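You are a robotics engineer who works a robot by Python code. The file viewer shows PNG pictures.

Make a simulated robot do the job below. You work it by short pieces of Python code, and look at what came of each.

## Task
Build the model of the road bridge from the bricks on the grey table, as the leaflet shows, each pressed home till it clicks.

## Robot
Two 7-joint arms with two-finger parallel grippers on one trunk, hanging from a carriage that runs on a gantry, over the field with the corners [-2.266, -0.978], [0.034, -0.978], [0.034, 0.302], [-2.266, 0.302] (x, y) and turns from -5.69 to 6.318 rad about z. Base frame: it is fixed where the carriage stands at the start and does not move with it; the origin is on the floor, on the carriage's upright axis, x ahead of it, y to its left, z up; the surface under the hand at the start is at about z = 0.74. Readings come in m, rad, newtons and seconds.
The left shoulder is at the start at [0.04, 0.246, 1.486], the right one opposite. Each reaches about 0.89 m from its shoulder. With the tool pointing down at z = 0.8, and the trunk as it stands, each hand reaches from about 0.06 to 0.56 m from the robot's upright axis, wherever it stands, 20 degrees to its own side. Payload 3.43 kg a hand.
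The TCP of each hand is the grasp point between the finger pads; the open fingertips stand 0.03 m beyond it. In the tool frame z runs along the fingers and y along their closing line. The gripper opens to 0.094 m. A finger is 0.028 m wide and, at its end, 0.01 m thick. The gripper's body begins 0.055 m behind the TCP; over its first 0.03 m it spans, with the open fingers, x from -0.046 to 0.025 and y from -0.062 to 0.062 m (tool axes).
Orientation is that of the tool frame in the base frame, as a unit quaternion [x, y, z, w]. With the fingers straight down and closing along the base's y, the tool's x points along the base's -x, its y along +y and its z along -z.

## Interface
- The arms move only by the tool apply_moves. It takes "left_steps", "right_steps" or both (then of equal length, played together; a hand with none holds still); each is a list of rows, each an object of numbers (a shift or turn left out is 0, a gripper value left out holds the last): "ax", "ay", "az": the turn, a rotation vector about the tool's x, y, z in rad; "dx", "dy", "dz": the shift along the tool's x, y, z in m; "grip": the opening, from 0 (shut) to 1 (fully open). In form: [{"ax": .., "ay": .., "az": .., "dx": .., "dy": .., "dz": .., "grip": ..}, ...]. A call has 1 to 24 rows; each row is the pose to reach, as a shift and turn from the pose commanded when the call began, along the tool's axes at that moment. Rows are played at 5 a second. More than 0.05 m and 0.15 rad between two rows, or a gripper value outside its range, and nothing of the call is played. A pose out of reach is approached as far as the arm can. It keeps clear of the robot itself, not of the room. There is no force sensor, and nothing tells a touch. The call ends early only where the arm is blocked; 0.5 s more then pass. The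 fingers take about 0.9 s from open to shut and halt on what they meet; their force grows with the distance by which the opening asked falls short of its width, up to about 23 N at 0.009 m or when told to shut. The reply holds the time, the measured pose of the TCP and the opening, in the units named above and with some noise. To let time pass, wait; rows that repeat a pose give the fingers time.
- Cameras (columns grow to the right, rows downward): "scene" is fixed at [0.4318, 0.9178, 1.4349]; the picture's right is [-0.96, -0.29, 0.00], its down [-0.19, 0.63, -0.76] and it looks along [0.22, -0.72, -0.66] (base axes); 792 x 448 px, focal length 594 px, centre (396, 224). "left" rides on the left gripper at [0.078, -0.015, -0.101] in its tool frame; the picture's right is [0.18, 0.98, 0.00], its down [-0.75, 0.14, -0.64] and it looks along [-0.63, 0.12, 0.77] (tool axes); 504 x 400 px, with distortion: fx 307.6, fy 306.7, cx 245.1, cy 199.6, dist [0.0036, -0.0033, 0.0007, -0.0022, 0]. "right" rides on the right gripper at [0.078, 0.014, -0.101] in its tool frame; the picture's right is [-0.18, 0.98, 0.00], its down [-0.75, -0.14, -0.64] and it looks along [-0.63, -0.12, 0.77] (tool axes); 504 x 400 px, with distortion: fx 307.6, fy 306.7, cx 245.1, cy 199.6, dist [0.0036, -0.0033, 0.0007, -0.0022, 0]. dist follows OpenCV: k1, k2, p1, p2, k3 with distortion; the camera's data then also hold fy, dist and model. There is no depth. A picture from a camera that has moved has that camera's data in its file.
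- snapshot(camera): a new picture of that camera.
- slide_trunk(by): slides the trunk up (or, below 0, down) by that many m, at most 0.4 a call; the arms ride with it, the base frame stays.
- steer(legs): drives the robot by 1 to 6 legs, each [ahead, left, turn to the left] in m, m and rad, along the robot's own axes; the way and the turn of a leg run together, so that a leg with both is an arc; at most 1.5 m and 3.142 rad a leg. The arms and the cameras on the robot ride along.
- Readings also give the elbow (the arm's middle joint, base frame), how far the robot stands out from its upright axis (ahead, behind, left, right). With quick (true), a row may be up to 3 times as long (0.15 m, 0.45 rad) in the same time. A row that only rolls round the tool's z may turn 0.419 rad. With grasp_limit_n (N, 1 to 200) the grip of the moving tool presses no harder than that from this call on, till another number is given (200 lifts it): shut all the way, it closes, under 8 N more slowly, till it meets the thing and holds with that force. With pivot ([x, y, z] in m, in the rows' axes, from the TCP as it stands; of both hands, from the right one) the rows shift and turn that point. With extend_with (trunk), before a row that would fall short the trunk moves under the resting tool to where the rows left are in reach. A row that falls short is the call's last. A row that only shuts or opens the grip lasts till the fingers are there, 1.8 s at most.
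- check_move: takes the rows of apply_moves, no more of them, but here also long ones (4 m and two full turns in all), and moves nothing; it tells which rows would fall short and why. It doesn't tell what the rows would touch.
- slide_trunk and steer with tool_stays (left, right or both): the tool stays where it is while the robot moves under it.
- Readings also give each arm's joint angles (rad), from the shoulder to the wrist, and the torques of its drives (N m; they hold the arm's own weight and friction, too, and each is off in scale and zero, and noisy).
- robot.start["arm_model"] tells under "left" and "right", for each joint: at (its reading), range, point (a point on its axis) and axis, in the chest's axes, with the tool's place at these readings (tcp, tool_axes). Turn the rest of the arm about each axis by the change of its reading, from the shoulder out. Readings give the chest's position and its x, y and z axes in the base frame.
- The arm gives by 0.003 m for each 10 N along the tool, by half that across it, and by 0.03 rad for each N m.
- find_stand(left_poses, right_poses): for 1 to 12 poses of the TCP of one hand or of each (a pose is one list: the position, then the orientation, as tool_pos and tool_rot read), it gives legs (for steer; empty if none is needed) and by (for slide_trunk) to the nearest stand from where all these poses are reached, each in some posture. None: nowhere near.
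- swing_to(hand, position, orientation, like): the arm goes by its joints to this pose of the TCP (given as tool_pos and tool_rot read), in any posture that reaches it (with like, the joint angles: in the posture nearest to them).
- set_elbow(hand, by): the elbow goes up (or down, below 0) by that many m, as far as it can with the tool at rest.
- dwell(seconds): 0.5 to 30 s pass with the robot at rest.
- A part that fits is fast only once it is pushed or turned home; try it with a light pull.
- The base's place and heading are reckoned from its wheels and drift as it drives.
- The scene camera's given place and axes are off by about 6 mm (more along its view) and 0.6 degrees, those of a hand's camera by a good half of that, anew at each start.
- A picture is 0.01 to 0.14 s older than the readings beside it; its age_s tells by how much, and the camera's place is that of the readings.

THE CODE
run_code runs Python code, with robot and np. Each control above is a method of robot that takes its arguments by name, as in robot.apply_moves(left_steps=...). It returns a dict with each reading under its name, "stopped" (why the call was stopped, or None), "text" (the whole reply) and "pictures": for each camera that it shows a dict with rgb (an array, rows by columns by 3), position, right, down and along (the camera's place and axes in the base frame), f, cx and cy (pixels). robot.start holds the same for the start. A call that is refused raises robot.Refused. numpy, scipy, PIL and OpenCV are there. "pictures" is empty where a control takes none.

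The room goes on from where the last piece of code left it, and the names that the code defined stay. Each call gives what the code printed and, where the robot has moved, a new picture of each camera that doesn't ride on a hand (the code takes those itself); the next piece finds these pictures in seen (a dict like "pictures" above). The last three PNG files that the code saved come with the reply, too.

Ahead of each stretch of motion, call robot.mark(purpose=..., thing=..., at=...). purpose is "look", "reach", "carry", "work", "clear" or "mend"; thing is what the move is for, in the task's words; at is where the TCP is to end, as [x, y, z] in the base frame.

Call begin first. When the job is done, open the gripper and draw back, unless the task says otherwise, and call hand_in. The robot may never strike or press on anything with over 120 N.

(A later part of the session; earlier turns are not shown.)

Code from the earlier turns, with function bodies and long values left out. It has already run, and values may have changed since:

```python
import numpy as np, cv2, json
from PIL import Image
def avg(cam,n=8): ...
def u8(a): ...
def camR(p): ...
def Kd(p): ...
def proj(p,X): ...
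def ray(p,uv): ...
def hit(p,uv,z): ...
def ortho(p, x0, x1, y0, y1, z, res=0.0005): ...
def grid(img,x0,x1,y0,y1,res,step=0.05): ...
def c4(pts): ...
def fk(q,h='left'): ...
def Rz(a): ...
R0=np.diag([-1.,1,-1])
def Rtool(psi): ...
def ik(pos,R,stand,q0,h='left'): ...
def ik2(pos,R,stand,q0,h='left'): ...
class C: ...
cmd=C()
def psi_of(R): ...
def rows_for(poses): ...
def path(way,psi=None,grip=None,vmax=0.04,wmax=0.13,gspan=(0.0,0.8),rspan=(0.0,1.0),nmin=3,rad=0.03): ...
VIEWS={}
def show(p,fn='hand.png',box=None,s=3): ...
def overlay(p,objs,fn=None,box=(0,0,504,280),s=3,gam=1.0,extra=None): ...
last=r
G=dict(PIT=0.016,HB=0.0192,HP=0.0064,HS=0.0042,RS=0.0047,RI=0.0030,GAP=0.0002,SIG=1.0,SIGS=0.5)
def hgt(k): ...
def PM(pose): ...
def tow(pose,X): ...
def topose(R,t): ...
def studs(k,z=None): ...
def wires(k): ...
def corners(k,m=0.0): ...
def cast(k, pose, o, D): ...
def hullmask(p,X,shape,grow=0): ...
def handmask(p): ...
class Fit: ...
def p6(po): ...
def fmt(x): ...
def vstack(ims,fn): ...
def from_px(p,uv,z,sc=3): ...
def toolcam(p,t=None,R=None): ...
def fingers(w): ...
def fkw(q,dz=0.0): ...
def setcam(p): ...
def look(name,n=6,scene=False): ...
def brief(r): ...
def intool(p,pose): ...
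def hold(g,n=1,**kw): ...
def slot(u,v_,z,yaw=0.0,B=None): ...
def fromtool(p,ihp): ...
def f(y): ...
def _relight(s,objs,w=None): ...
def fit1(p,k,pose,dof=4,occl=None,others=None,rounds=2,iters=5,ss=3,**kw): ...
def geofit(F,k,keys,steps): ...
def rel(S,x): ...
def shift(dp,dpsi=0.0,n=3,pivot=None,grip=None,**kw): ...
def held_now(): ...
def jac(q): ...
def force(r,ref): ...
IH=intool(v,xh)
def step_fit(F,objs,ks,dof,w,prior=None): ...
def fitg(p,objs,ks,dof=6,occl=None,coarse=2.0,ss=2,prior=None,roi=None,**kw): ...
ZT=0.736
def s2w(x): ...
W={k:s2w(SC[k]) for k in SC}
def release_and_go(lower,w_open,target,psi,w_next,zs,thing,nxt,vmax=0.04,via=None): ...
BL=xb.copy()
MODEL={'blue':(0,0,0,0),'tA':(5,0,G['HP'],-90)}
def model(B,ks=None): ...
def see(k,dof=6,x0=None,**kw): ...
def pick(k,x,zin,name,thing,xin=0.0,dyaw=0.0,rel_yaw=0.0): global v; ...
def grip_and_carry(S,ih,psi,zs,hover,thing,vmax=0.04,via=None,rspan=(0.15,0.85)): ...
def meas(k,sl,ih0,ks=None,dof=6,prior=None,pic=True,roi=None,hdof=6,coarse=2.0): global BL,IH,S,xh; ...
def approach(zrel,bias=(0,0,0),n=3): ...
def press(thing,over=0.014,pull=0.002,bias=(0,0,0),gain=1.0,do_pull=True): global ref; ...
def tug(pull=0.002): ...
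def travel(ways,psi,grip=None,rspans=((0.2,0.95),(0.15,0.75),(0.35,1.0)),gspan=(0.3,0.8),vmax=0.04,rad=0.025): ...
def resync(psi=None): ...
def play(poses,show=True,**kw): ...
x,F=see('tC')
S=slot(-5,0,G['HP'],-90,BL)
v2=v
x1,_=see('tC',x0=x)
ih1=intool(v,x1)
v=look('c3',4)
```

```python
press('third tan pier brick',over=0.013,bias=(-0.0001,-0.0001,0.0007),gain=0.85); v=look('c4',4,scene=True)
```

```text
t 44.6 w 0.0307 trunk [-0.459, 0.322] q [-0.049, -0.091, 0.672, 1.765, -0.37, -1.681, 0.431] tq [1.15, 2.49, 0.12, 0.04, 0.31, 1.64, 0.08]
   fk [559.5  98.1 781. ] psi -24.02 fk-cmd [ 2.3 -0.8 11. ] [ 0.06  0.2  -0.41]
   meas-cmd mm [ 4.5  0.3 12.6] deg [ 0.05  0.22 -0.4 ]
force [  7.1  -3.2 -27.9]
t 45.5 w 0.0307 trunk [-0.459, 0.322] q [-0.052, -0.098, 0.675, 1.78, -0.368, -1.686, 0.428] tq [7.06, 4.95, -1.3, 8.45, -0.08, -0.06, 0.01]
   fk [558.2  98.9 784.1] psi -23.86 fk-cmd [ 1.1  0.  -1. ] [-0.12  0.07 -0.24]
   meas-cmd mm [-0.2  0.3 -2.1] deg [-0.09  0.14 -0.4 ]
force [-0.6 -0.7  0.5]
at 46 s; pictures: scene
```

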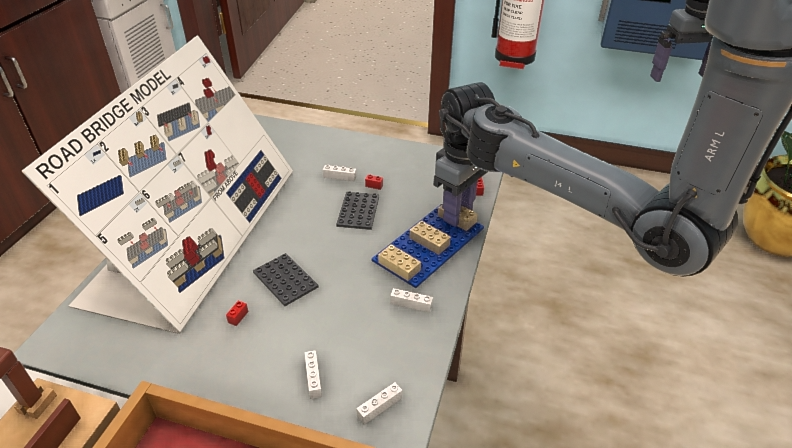

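```python
BL[2]+=0.002
meas('tC',(-5,0,G['HP'],-90),IH,pic=False);
```

```text
plate [591.03 171.94 739.15 mm | 66.51 -0.14 0.28] rms 5.5 mx 0.01
held in hand [1.10 0.07 -37.82 mm | 0.13 -0.31 -0.22] sd [0.06 0.02 0.10 mm | 0.04 0.13 0.09] rms 6.7 mx 0.02
slot in hand [1.04 0.15 -38.18 mm | 0.37 -0.10 0.18]
held rel. slot [0.05 -0.08 0.36 mm | -0.24 -0.21 -0.39]
at 46 s; pictures: none, as the robot has not moved
```

```python
MODEL['tC']=(-5,0,G['HP'],-90); BL[2]=ZT; BL[4:]=0
OFFC=np.array([0.002,-0.001,-0.0015]); OFFPSI=-0.35
def release(lower,w_open,thing):
    robot.mark(purpose='clear',thing=thing,at=[float(c) for c in cmd.p+OFFC-[0,0,lower]])
    p=cmd.p-[0,0,lower]; play(([(p,cmd.R,0.0)] if lower else [])+[(p,cmd.R,w_open/0.094)],show=False); print('opened',last['left_width']); return p
def reach(k,z,thing,xin=0.0,psi=None):
    tg=np.array([*W[k][:2],ZT+z])-Rz(W[k][3] if psi is None else psi)@[xin,0,0]; robot.mark(purpose='reach',thing=thing,at=[float(c) for c in tg]); return tg-OFFC
p=release(0.0028,0.048,'third tan pier brick')
tg=reach('D2',0.062,'first grey deck plate',-0.002)
e=Rz(-23.5)@[0.07,0,0]
travel([[[p[0],p[1],0.804],[p[0]+e[0],p[1]+e[1],0.81],tg]],W['D2'][3]-OFFPSI,0.082/0.094,rspans=[(0.3,1.0)],gspan=(0.35,0.85))
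v=look('d0',scene=True); overlay(v,{k:W[k] for k in['D2','R2','W4']},'o.png');
```

```text
opened 0.0473
15 rows (0.3, 1.0)
t 49.8 w 0.0819 trunk [-0.459, 0.322] q [0.278, 0.312, 0.894, 1.182, -0.831, -1.607, -0.342] tq [10.39, 13.53, -0.53, 8.25, -0.06, -0.14, 0.15]
   fk [737.5 121.9 797.1] psi -80.16 fk-cmd [ 1.8 -1.6 -2.4] [-0.14 -0.01 -0.48]
   meas-cmd mm [ 2.5 -1.6 -2.2] deg [ 0.   0.  -0.5]
at 50 s; pictures: scene, o.png
```

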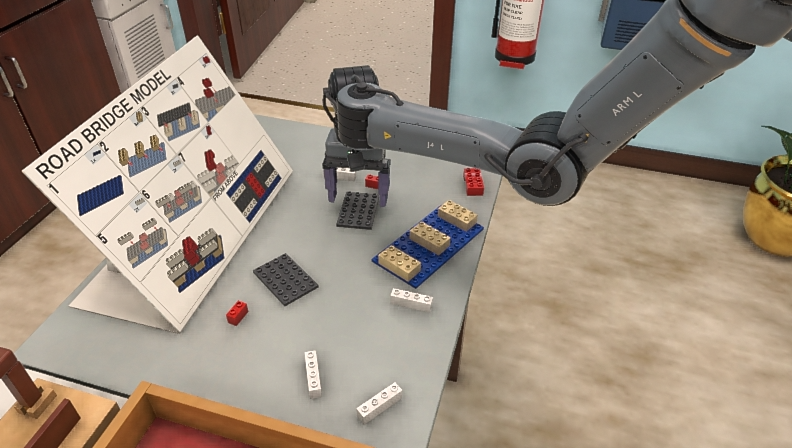

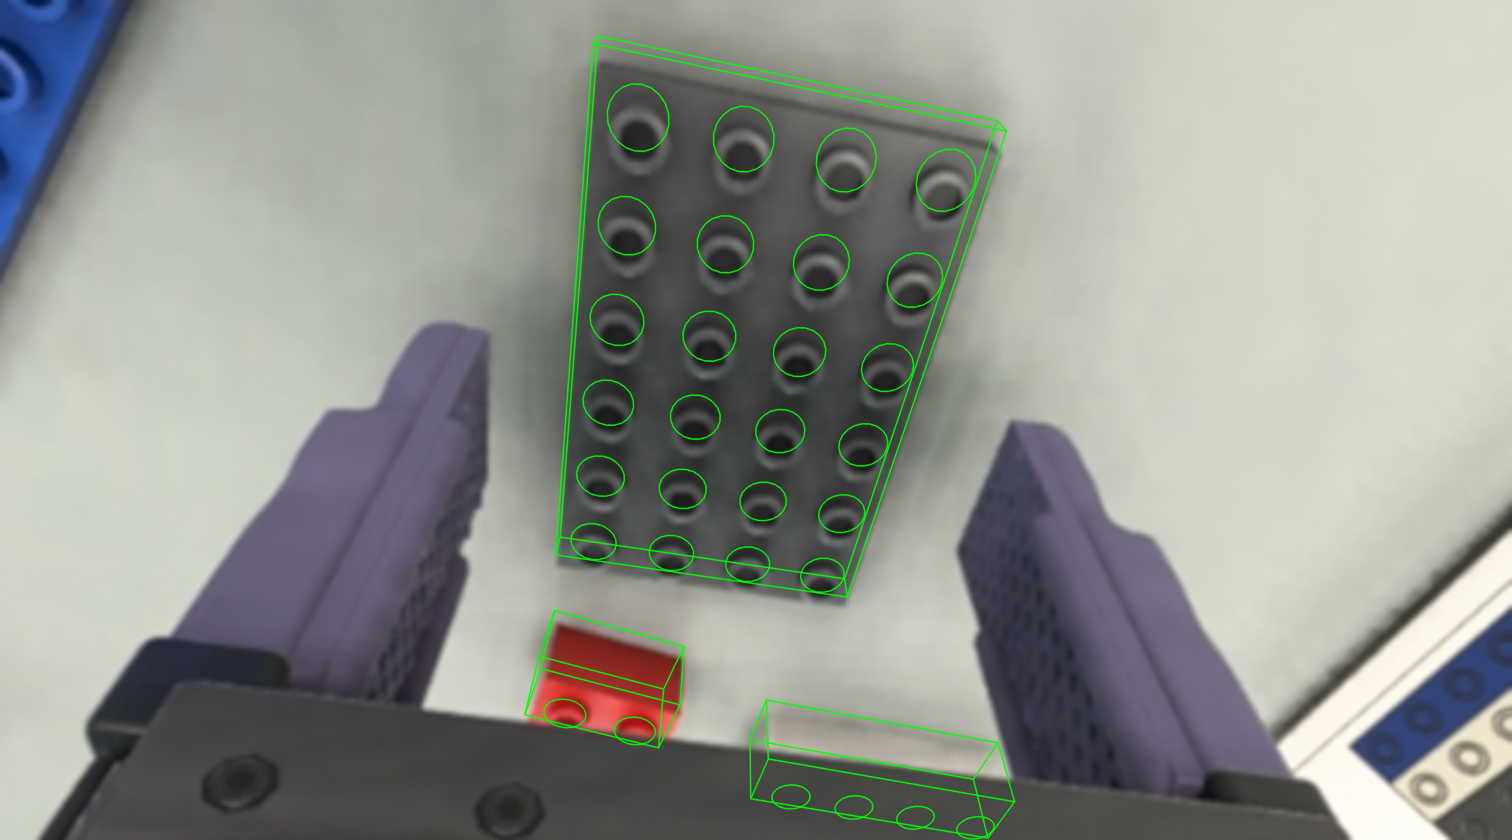

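```python
x0=W['D2']+np.r_[Rz(-80)@[0.003,0,0],0,0,0]
x,F=see('D2',x0=x0); vstack([F.pic(3)],'fit.png'); geo=dict(G)
keys=['HP','GAP']
def f(y):
    for kk,val in zip(keys,y[6:]): G[kk]=float(val)
    return {'D2':y[:6]}
y=F.solve(f,np.r_[x,G['HP'],G['GAP']],[3e-4,3e-4,5e-4,0.3,0,0,1e-3,3e-4],6); print(fmt(y[:6]),y[6:]*1000,F.sd[6:]*1000); G.update(geo)
```

```text
D2 [738.29 121.57 736.22 mm | -80.10 0.03 0.12] sd [0.01 0.02 0.04 mm | 0.01 0.03 0.04] rms 3.9 mx 0.02 in hand [0.34 0.75 -60.86 mm | 0.06 -0.10 0.19]
[738.26 121.64 736.24 mm | -80.10 0.03 0.12] [6.6604263  0.47503593] [0.09049058 0.01840149]
at 50 s; pictures: fit.png
```

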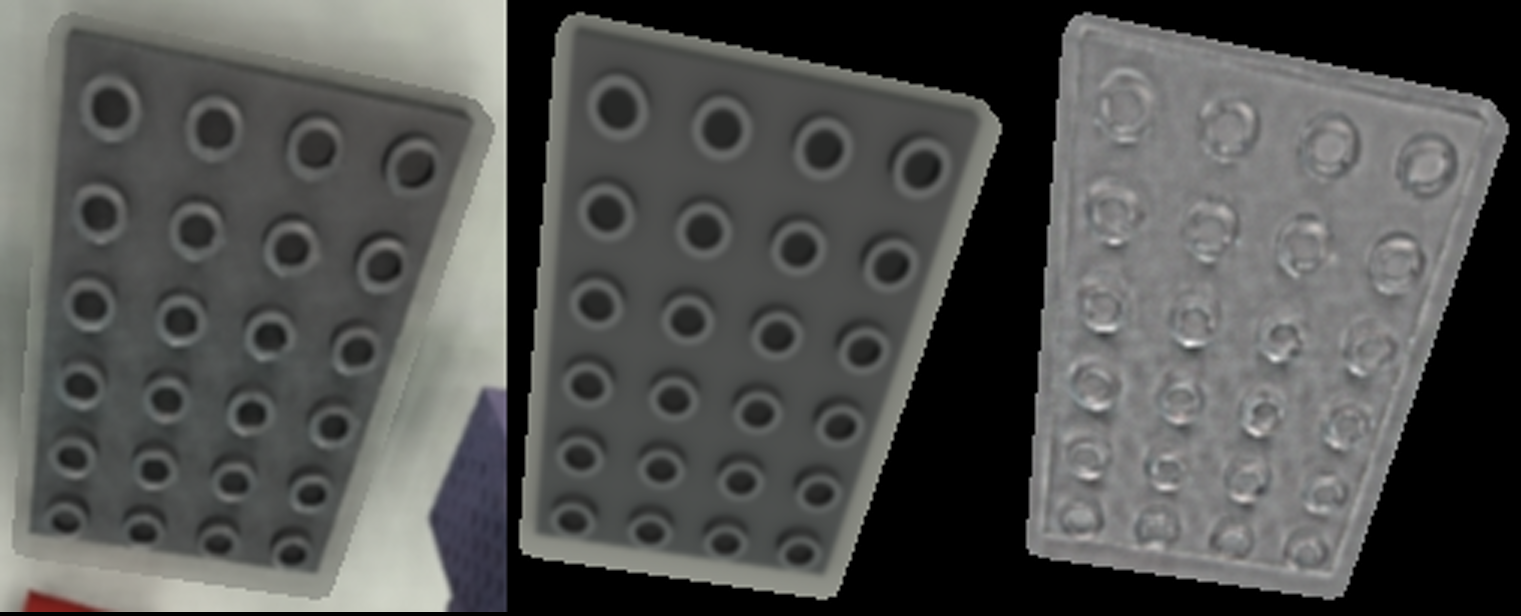

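```python
ref=last; pick('D2',x,-0.0310,'d1','first grey deck plate',xin=-0.002); brief(last); print(force(last,ref))
```

```text
t 51.0 w 0.0816 trunk [-0.459, 0.322] q [0.251, 0.358, 0.813, 1.086, -0.773, -1.496, -0.337] tq [9.48, 12.8, -0.34, 7.55, 0.13, 0.39, 0.14]
   fk [739.6 121.6 769.1] psi -80.03 fk-cmd [ 2.8  0.2 -0.5] [ 0.05 -0.01 -0.41]
[ 2.4 -0.7 -4.6]
at 51 s; pictures: scene
```

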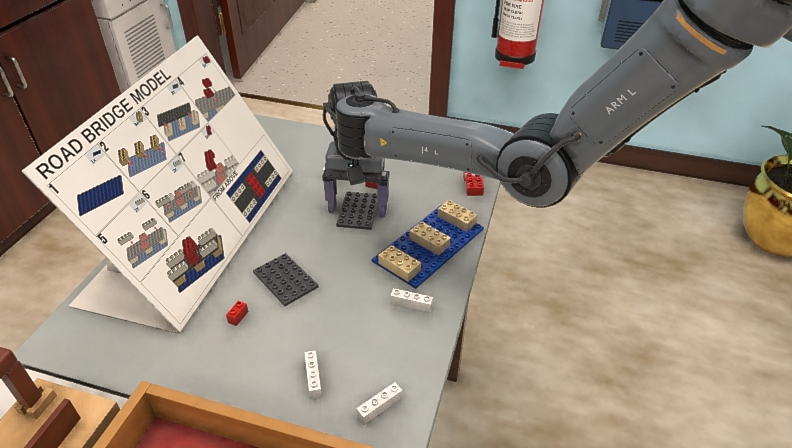

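```python
x1,F=see('D2',x0=x); ih1=intool(v,x1); overlay(v,{'D2':x1},'o.png',gam=0.7);
```

```text
D2 [737.77 122.53 735.53 mm | -80.09 0.17 0.03] sd [0.01 0.01 0.03 mm | 0.01 0.02 0.03] rms 4.3 mx 0.02 in hand [-1.24 -1.65 -33.62 mm | -0.07 -0.02 0.13]
at 51 s; pictures: o.png
```

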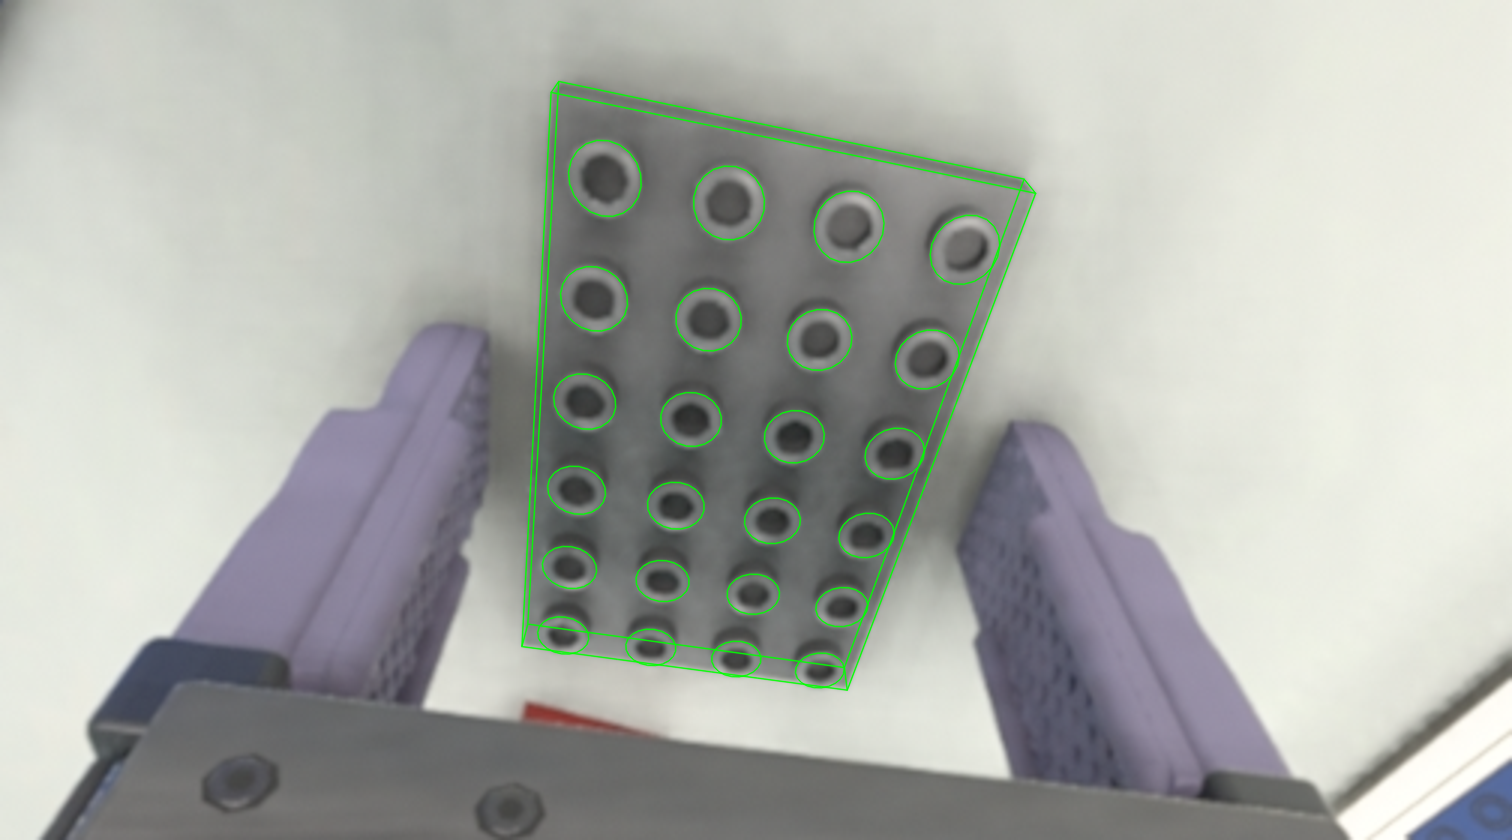

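```python
p=cmd.p+[0,0,0.0030]+(cmd.R@R0)@[0,-0.001,0]
r=play([(p,cmd.R,cmd.g),(p,cmd.R,0.0)]); print(force(r,ref)); v=look('d1b',3)
```

```text
t 52.7 w 0.0627 trunk [-0.459, 0.322] q [0.25, 0.353, 0.815, 1.094, -0.777, -1.501, -0.335] tq [10.68, 14.15, -0.09, 8.64, -0.09, -0.06, 0.15]
   fk [738.  120.8 769.8] psi -80.13 fk-cmd [ 2.2 -0.4 -2.8] [ 0.05 -0.01 -0.51]
   meas-cmd mm [ 2.7 -1.7 -1.5] deg [ 0.    0.   -0.57]
[0.7 0.3 0.7]
at 53 s; pictures: scene
```

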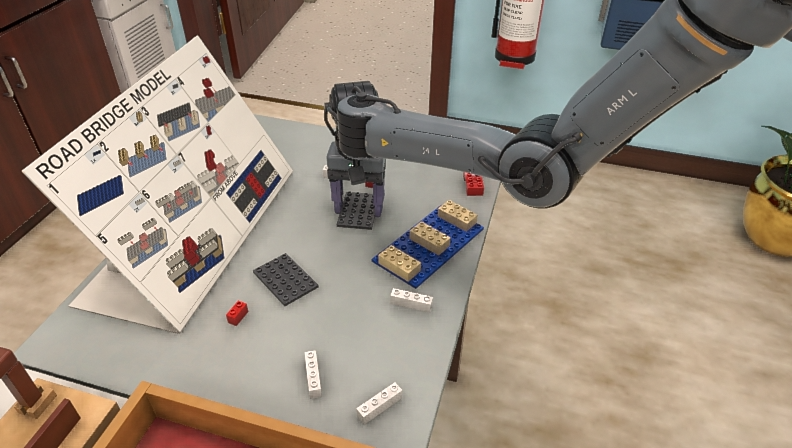

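```python
x1,F=see('D2',x0=fromtool(v,[-0.0012,0,-0.034,0])); ih1=intool(v,x1); overlay(v,{'D2':x1},'o.png',gam=0.7);
```

```text
D2 [738.02 122.36 736.23 mm | -79.86 0.23 0.09] sd [0.01 0.01 0.03 mm | 0.01 0.02 0.03] rms 4.2 mx 0.02 in hand [-1.49 0.23 -33.57 mm | 0.27 -0.06 0.19]
at 53 s; pictures: o.png
```

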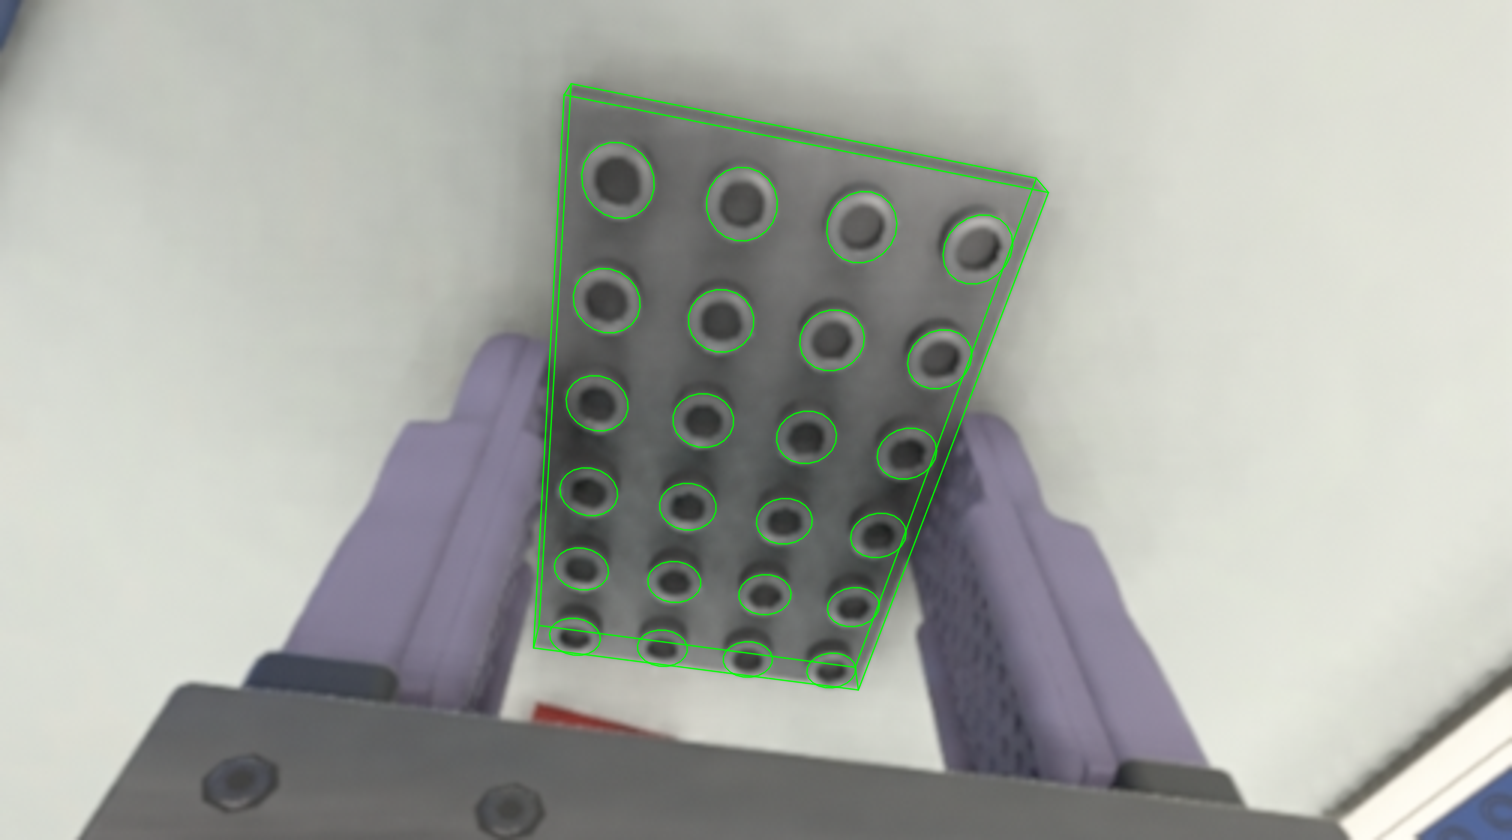

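```python
def carry(sl,ih,hover,zs,thing,via=None,psi=None,**kw):
    global S
    S=slot(*sl,B=BL); psi=S[3] if psi is None else psi; tg=S[:3]-Rz(psi)@np.array(ih[:3])
    robot.mark(purpose='carry',thing=thing,at=[float(c) for c in tg])
    tg=tg+[0,0,hover]-OFFC; p=cmd.p.copy(); psi=psi-ih[3] if len(ih)>3 else psi
    psi=cmd.psi+(psi-OFFPSI-cmd.psi+180)%360-180
    kw.setdefault('rspans',[(0.2,0.9),(0.15,0.8),(0.3,0.95)])
    travel([[[p[0],p[1],zs]]+(via or [])+[[tg[0],tg[1],zs],tg]],psi,**kw)
ZD=G['HP']+G['HB']; sl=(-3,0,ZD,180)
carry(sl,ih1[:4],0.009,0.82,'first grey deck plate',vmax=0.035)
v=look('d2',scene=True); overlay(v,{**model(BL),'D2#':fromtool(v,ih1)},'o.png',gam=0.8);
```

```text
9 rows (0.2, 0.9)
t 54.9 w 0.0627 trunk [-0.459, 0.322] q [0.157, -0.188, 1.077, 1.773, -1.131, -1.822, -0.787] tq [7.96, 5.38, -2.96, 7.52, -0.05, 0.09, 0.07]
   fk [569.2 128.8 804.1] psi -114.07 fk-cmd [ 0.1  1.1 -1.6] [-0.02 -0.14 -0.66]
   meas-cmd mm [ 0.9  1.  -2.9] deg [ 0.    0.   -0.58]
at 55 s; pictures: scene, o.png
```

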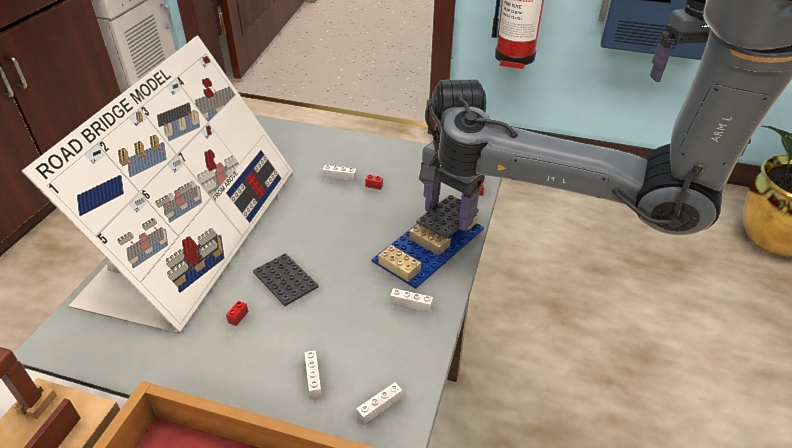

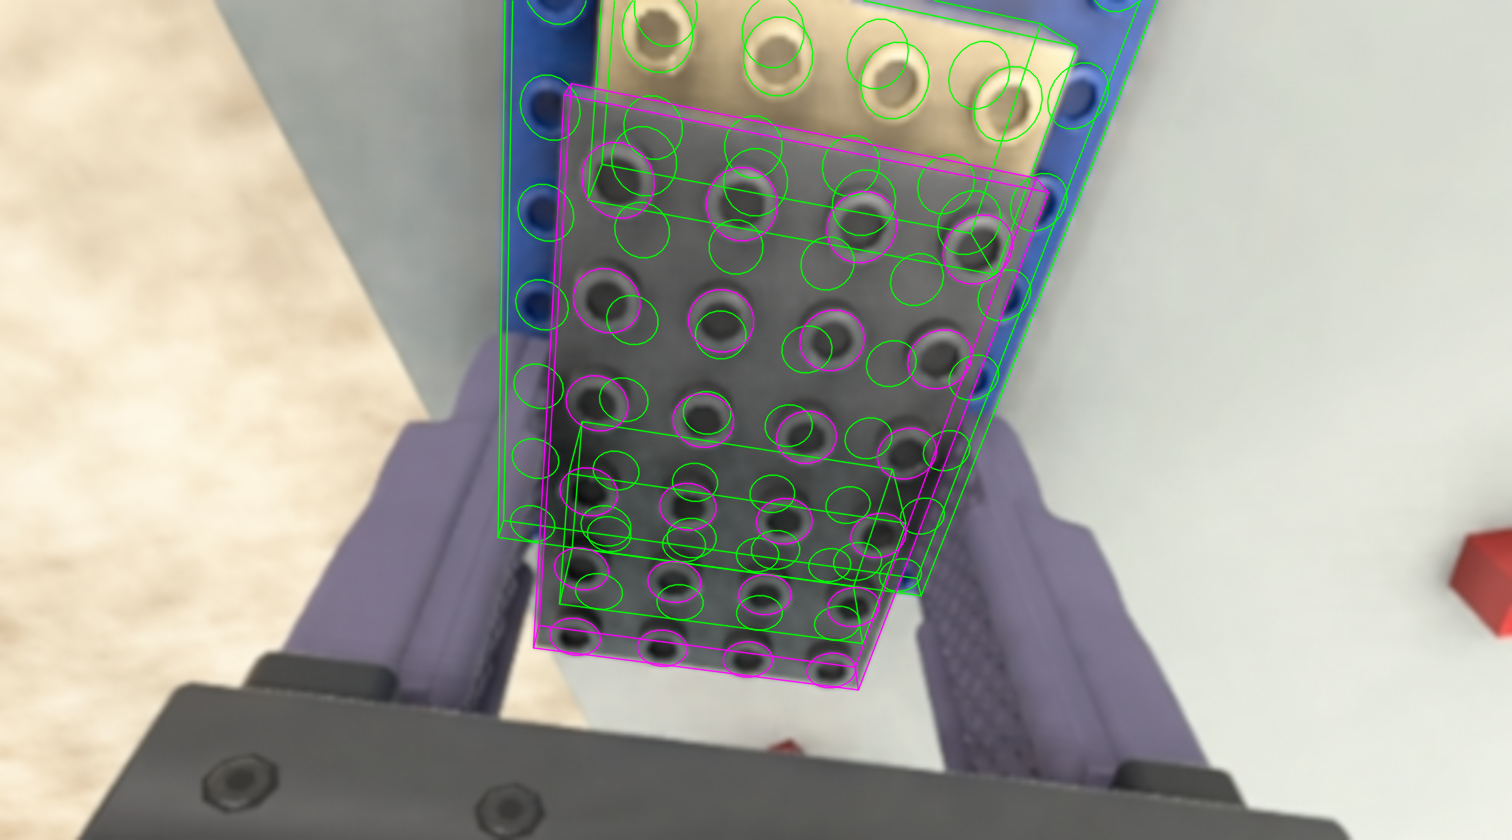

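```python
meas('D2',sl,ih1);
```

```text
plate [590.92 171.79 736.25 mm | 66.25 0.46 -0.08] rms 5.5 mx 0.02
held in hand [-1.56 0.17 -33.51 mm | 0.23 -0.28 0.32] sd [0.01 0.01 0.03 mm | 0.01 0.02 0.03] rms 4.0 mx 0.03
slot in hand [0.09 2.55 -42.63 mm | 0.31 -0.26 0.42]
held rel. slot [-1.72 -2.41 9.09 mm | -0.08 -0.02 -0.10]
at 55 s; pictures: fit.png
```

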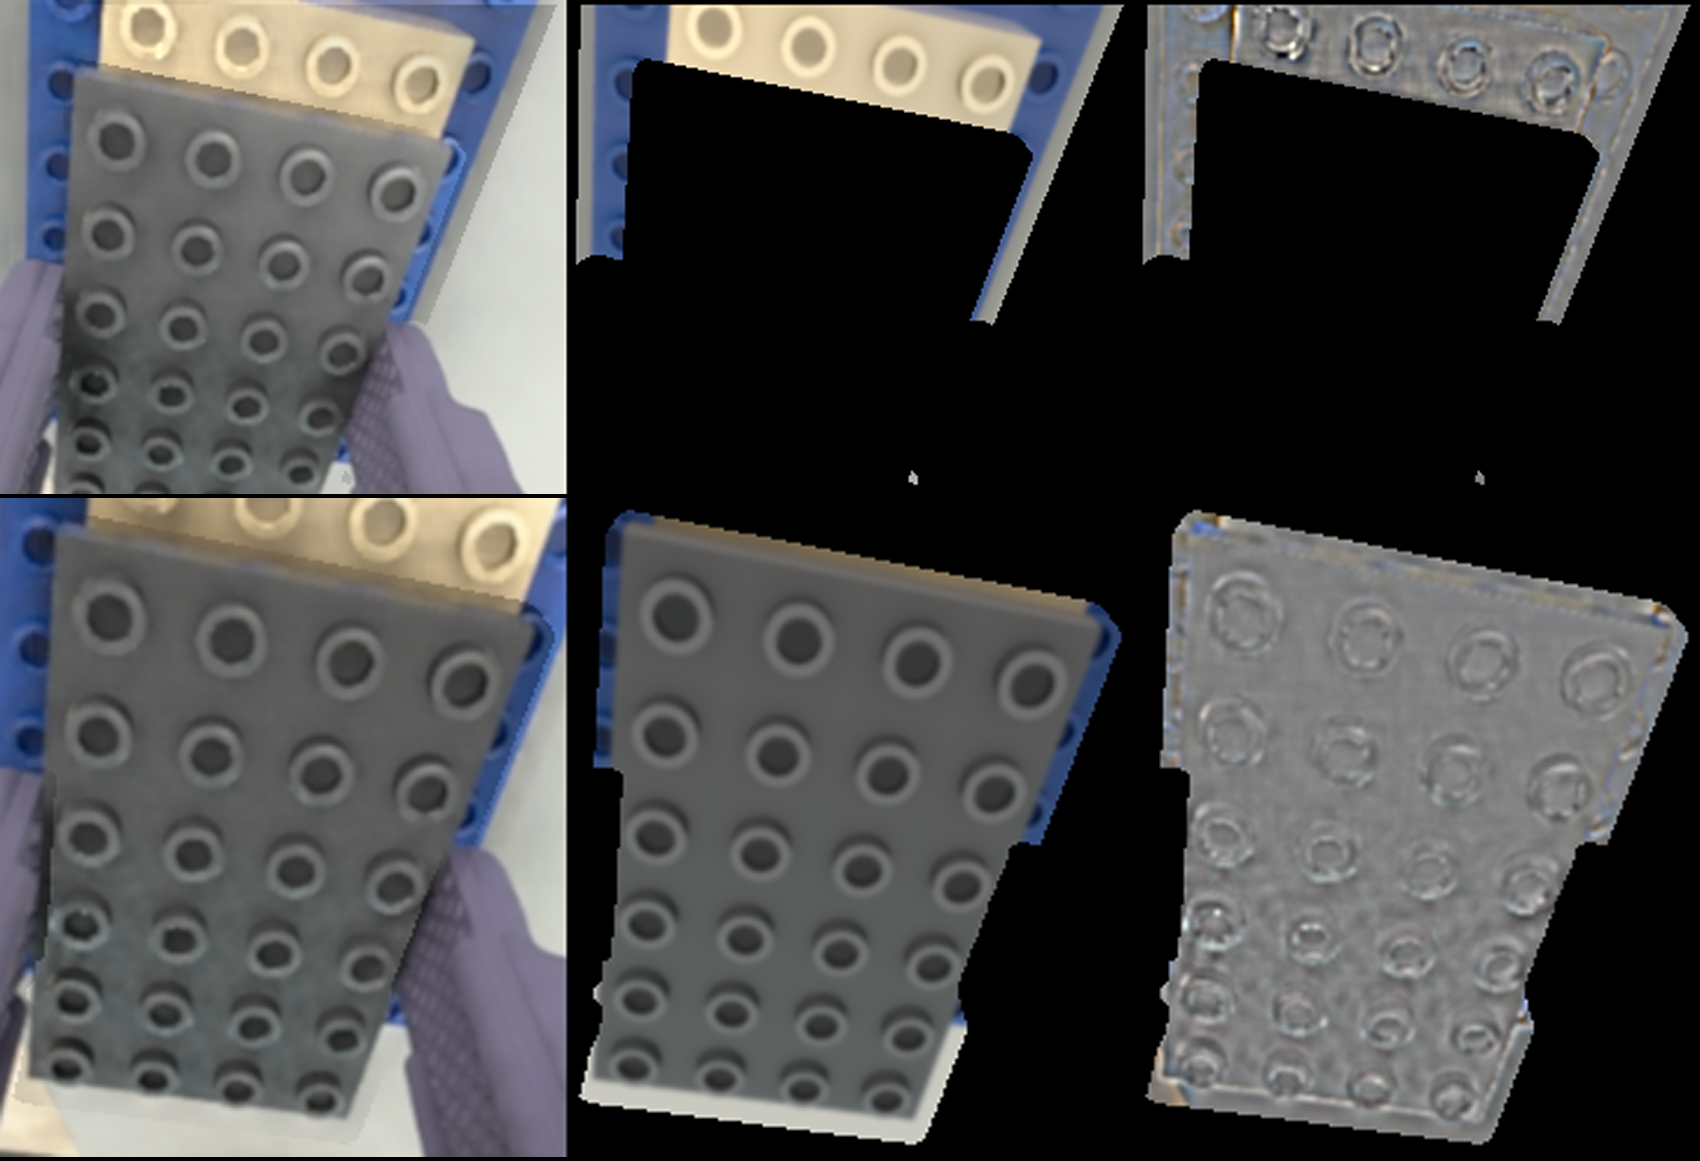

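```python
approach(0.0052,n=3); v=look('d3',4)
```

```text
t 55.9 w 0.0627 trunk [-0.459, 0.322] q [0.148, -0.169, 1.056, 1.747, -1.129, -1.805, -0.766] tq [8.37, 5.19, -2.94, 7.27, -0.01, 0.04, 0.13]
   fk [571.5 125.9 799.2] psi -114.08 fk-cmd [ 0.9  0.8 -2.6] [-0.03 -0.04 -0.76]
   meas-cmd mm [ 0.3  1.6 -2.3] deg [-0.1  -0.06 -0.6 ]
at 56 s; pictures: scene
```

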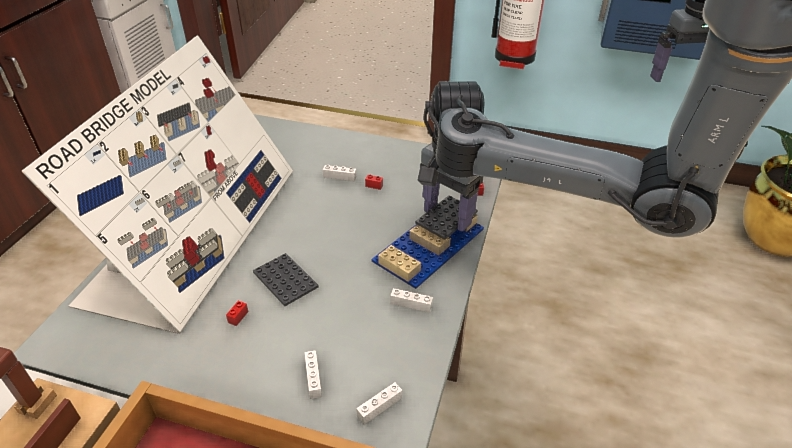

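```python
BL[4:]=0; meas('D2',sl,IH,dof=4,pic=False); meas('D2',sl,IH,pic=False); show(v,box=(0,0,504,280))
```

```text
plate [590.66 171.67 736.05 mm | 66.25 0.00 0.00] rms 5.6 mx 0.01
held in hand [-1.54 0.17 -33.49 mm | 0.23 -0.26 0.27] sd [0.01 0.01 0.03 mm | 0.01 0.02 0.03] rms 4.1 mx 0.03
slot in hand [-1.59 -0.89 -37.52 mm | 0.34 -0.05 0.01]
held rel. slot [0.06 1.06 4.03 mm | -0.10 -0.21 0.26]
plate [590.69 171.93 736.03 mm | 66.27 0.59 -0.05] rms 5.4 mx 0.03
held in hand [-1.54 0.17 -33.48 mm | 0.24 -0.25 0.26] sd [0.01 0.01 0.03 mm | 0.01 0.02 0.03] rms 4.2 mx 0.03
slot in hand [-1.60 -0.87 -38.01 mm | 0.35 -0.25 0.57]
held rel. slot [0.02 1.02 4.53 mm | -0.11 0.00 -0.31]
at 56 s; pictures: hand.png
```

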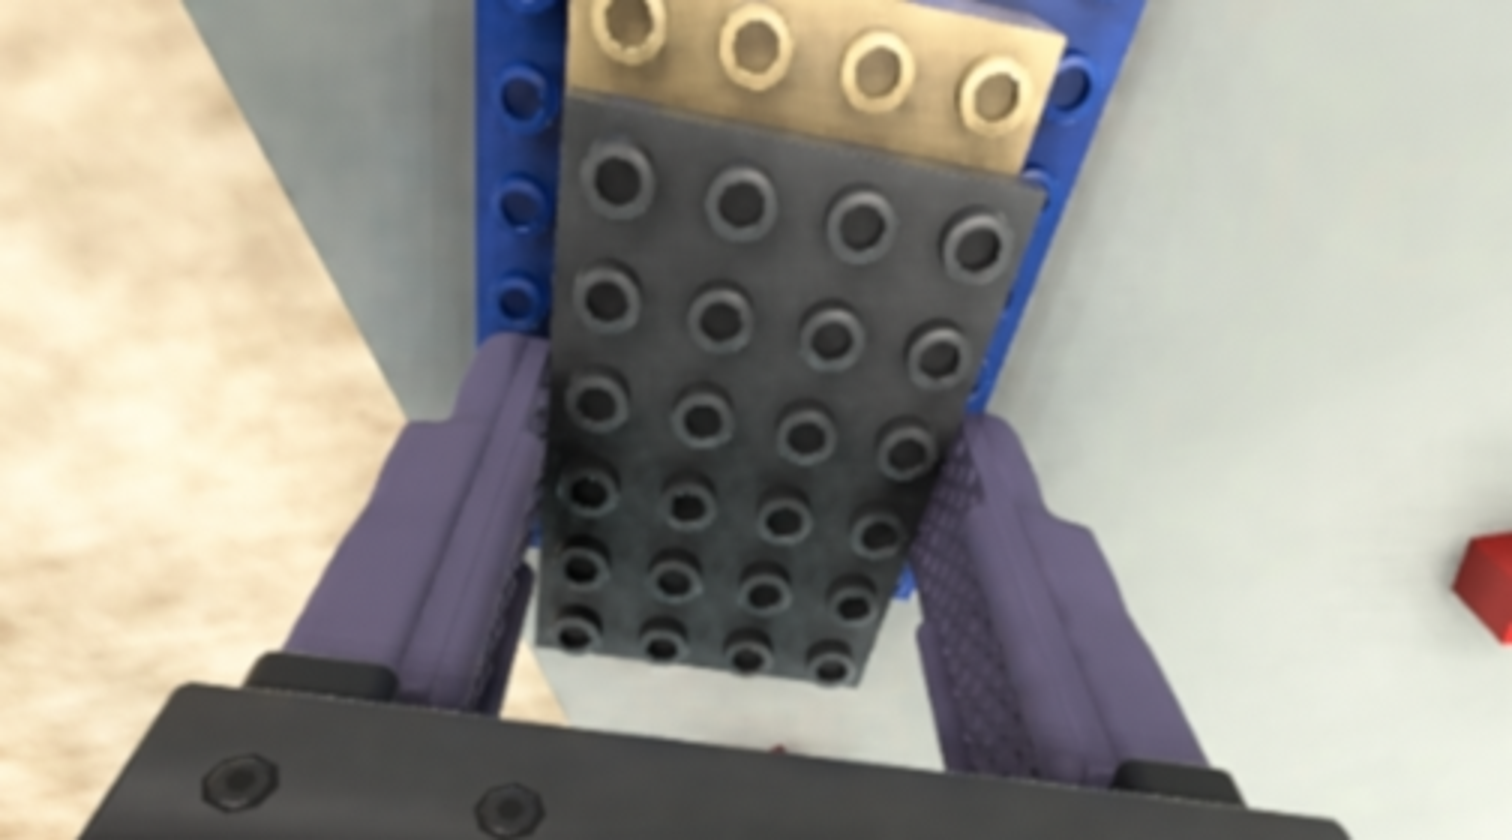

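```python
press('first grey deck plate',over=0.014,bias=(0,0,0),gain=0.75,do_pull=False); v=look('d4',4,scene=True)
```

```text
t 57.6 w 0.0627 trunk [-0.459, 0.322] q [0.12, -0.138, 1.021, 1.709, -1.127, -1.768, -0.728] tq [2.8, 3.67, -0.75, 2.58, -0.04, 0.42, 0.01]
   fk [573.1 126.5 788.4] psi -113.94 fk-cmd [3.2 1.  5.2] [ 0.22  0.08 -0.73]
   meas-cmd mm [ 4.5 -0.1  5.3] deg [ 0.19  0.13 -0.87]
force [  3.9   2.  -18.3]
at 58 s; pictures: scene
```

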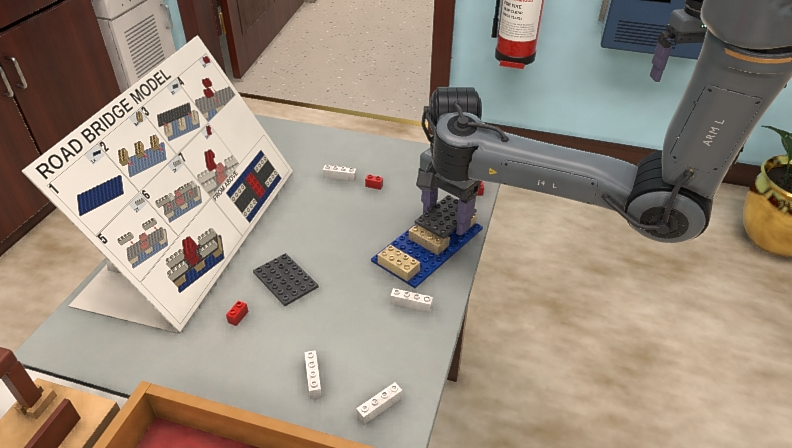

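```python
meas('D2',sl,IH,pic=False); show(v,box=(0,0,504,280))
def zoom(names,box=(365,180,495,295),s=6,fn='z.png'):
    Image.fromarray(np.hstack([cv2.resize(u8(255*(np.clip(VIEWS[n]['scene']['rgb'][box[1]:box[3],box[0]:box[2]],0,255)/255)**0.8),None,fx=s,fy=s,interpolation=cv2.INTER_CUBIC) for n in names])).save(fn)
zoom(['d2','d4'])
```

```text
plate [591.96 172.98 735.92 mm | 66.42 0.61 -0.07] rms 6.4 mx 0.02
held in hand [-1.40 0.19 -22.95 mm | 0.19 -0.28 0.15] sd [0.01 0.01 0.03 mm | 0.01 0.02 0.03] rms 4.3 mx 0.03
slot in hand [-1.83 -1.17 -27.38 mm | 0.36 -0.02 0.41]
held rel. slot [0.41 1.35 4.43 mm | -0.17 -0.26 -0.26]
at 58 s; pictures: hand.png, z.png
```

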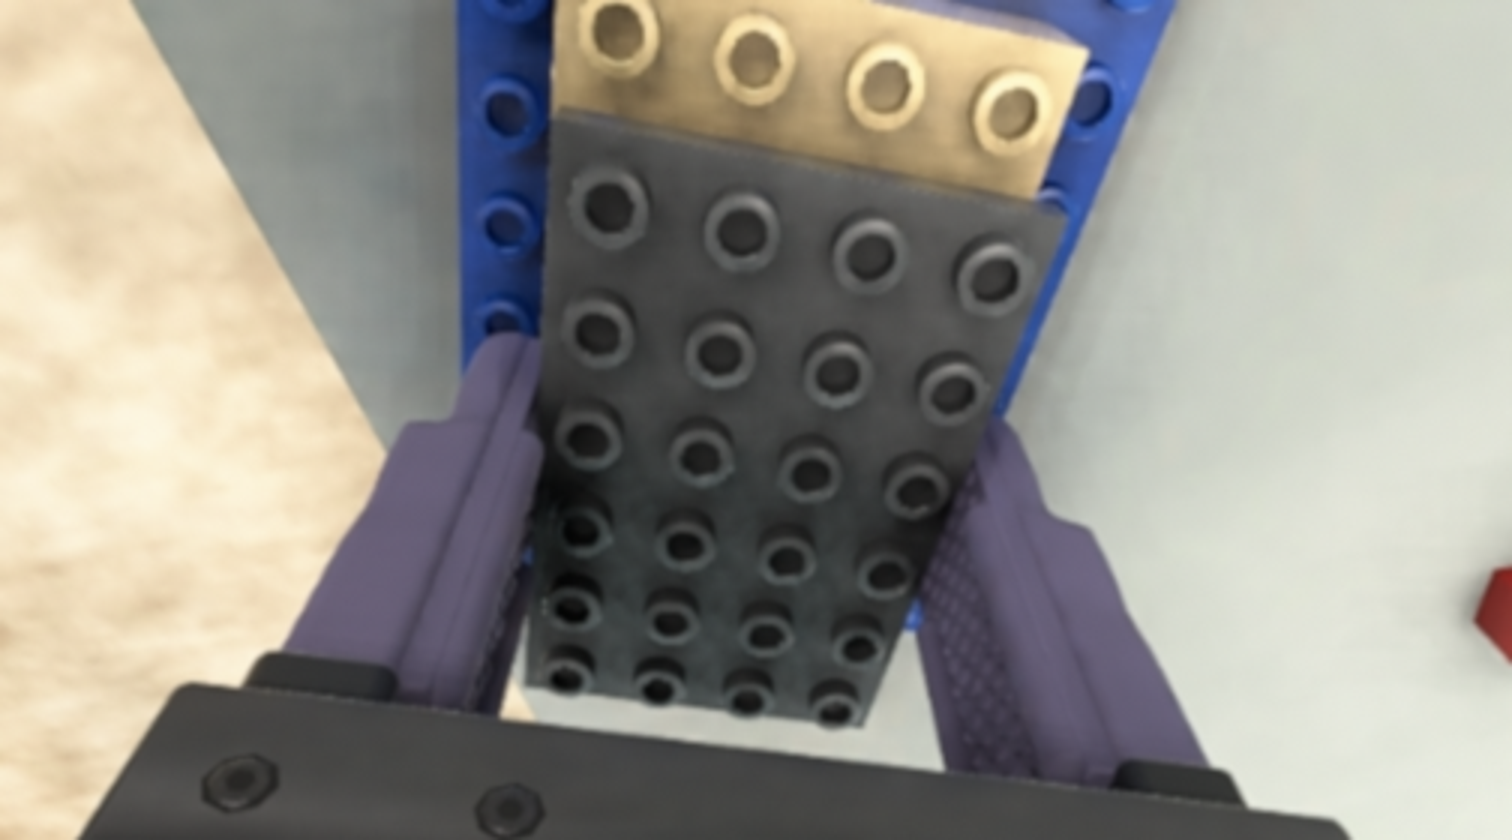

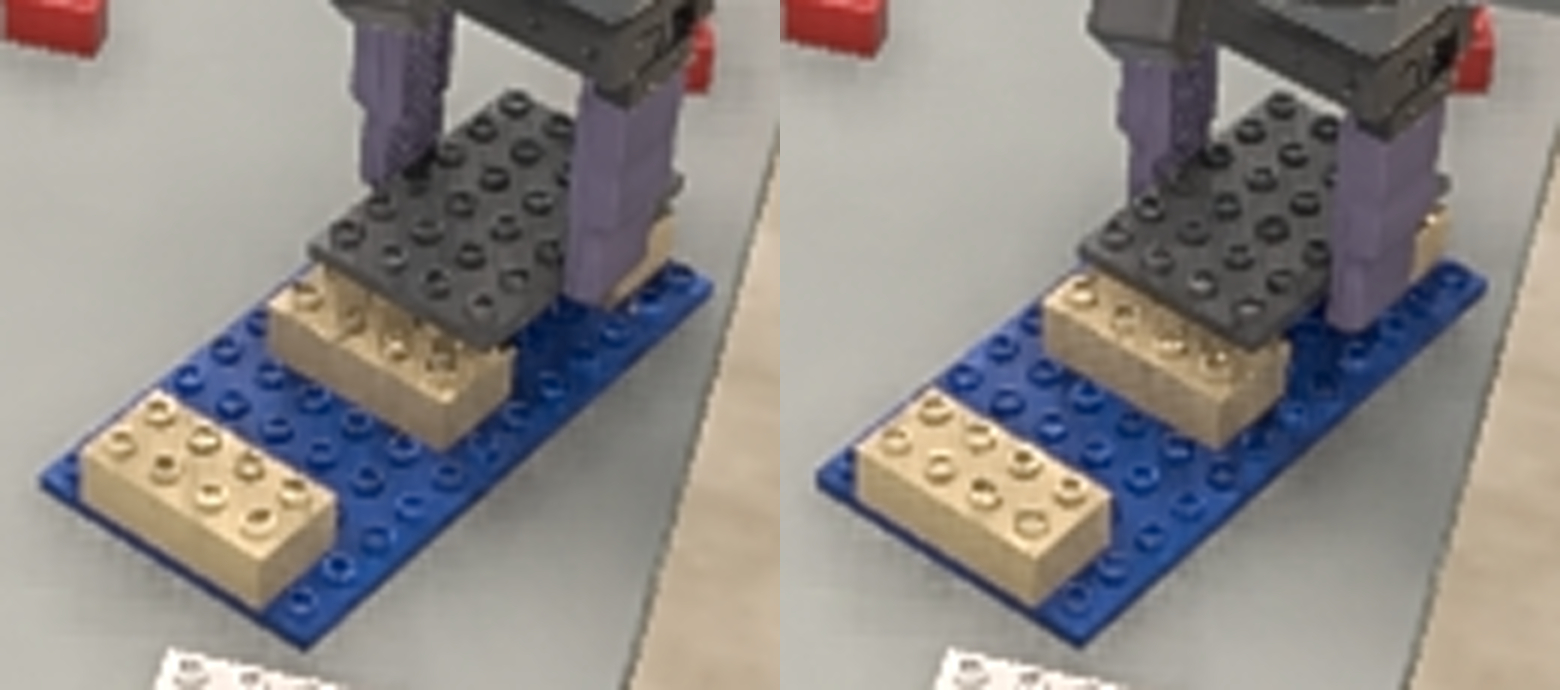

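```python
robot.mark(purpose='mend',thing='first grey deck plate',at=[0.572,0.127,0.791])
shift([0,0,0.0098],0,n=3); v=look('d5',4)
```

```text
t 58.6 w 0.0627 trunk [-0.459, 0.322] q [0.127, -0.147, 1.031, 1.719, -1.126, -1.778, -0.742] tq [7.34, 6.23, -3.04, 7.99, 0.01, -0.03, 0.14]
   fk [572.4 126.5 790.9] psi -114.08 fk-cmd [ 2.5  1.1 -2.1] [ 0.16  0.12 -0.87]
   meas-cmd mm [ 4.1 -0.5 -1.9] deg [ 0.    0.   -0.87]
at 59 s; pictures: scene
```

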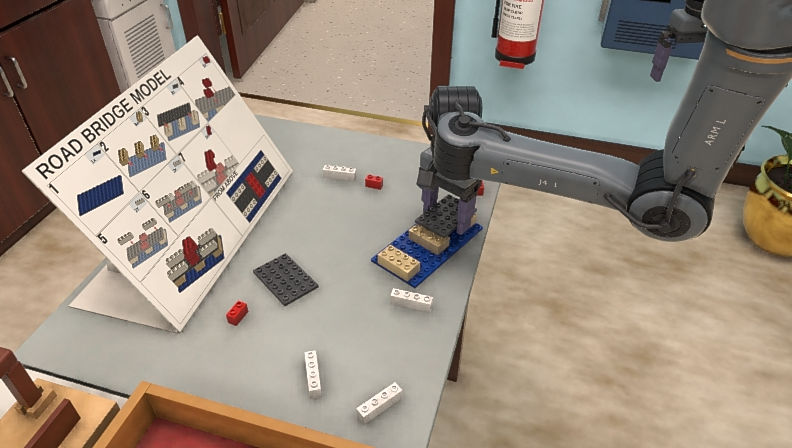

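```python
meas('D2',sl,IH,pic=True);
```

```text
plate [592.05 172.06 736.03 mm | 66.26 0.52 -0.04] rms 4.9 mx 0.03
held in hand [-1.43 0.20 -22.93 mm | 0.19 -0.32 0.18] sd [0.01 0.01 0.03 mm | 0.01 0.02 0.03] rms 4.2 mx 0.02
slot in hand [-1.32 -0.17 -29.73 mm | 0.34 -0.00 0.39]
held rel. slot [-0.15 0.37 6.80 mm | -0.15 -0.32 -0.21]
at 59 s; pictures: fit.png
```

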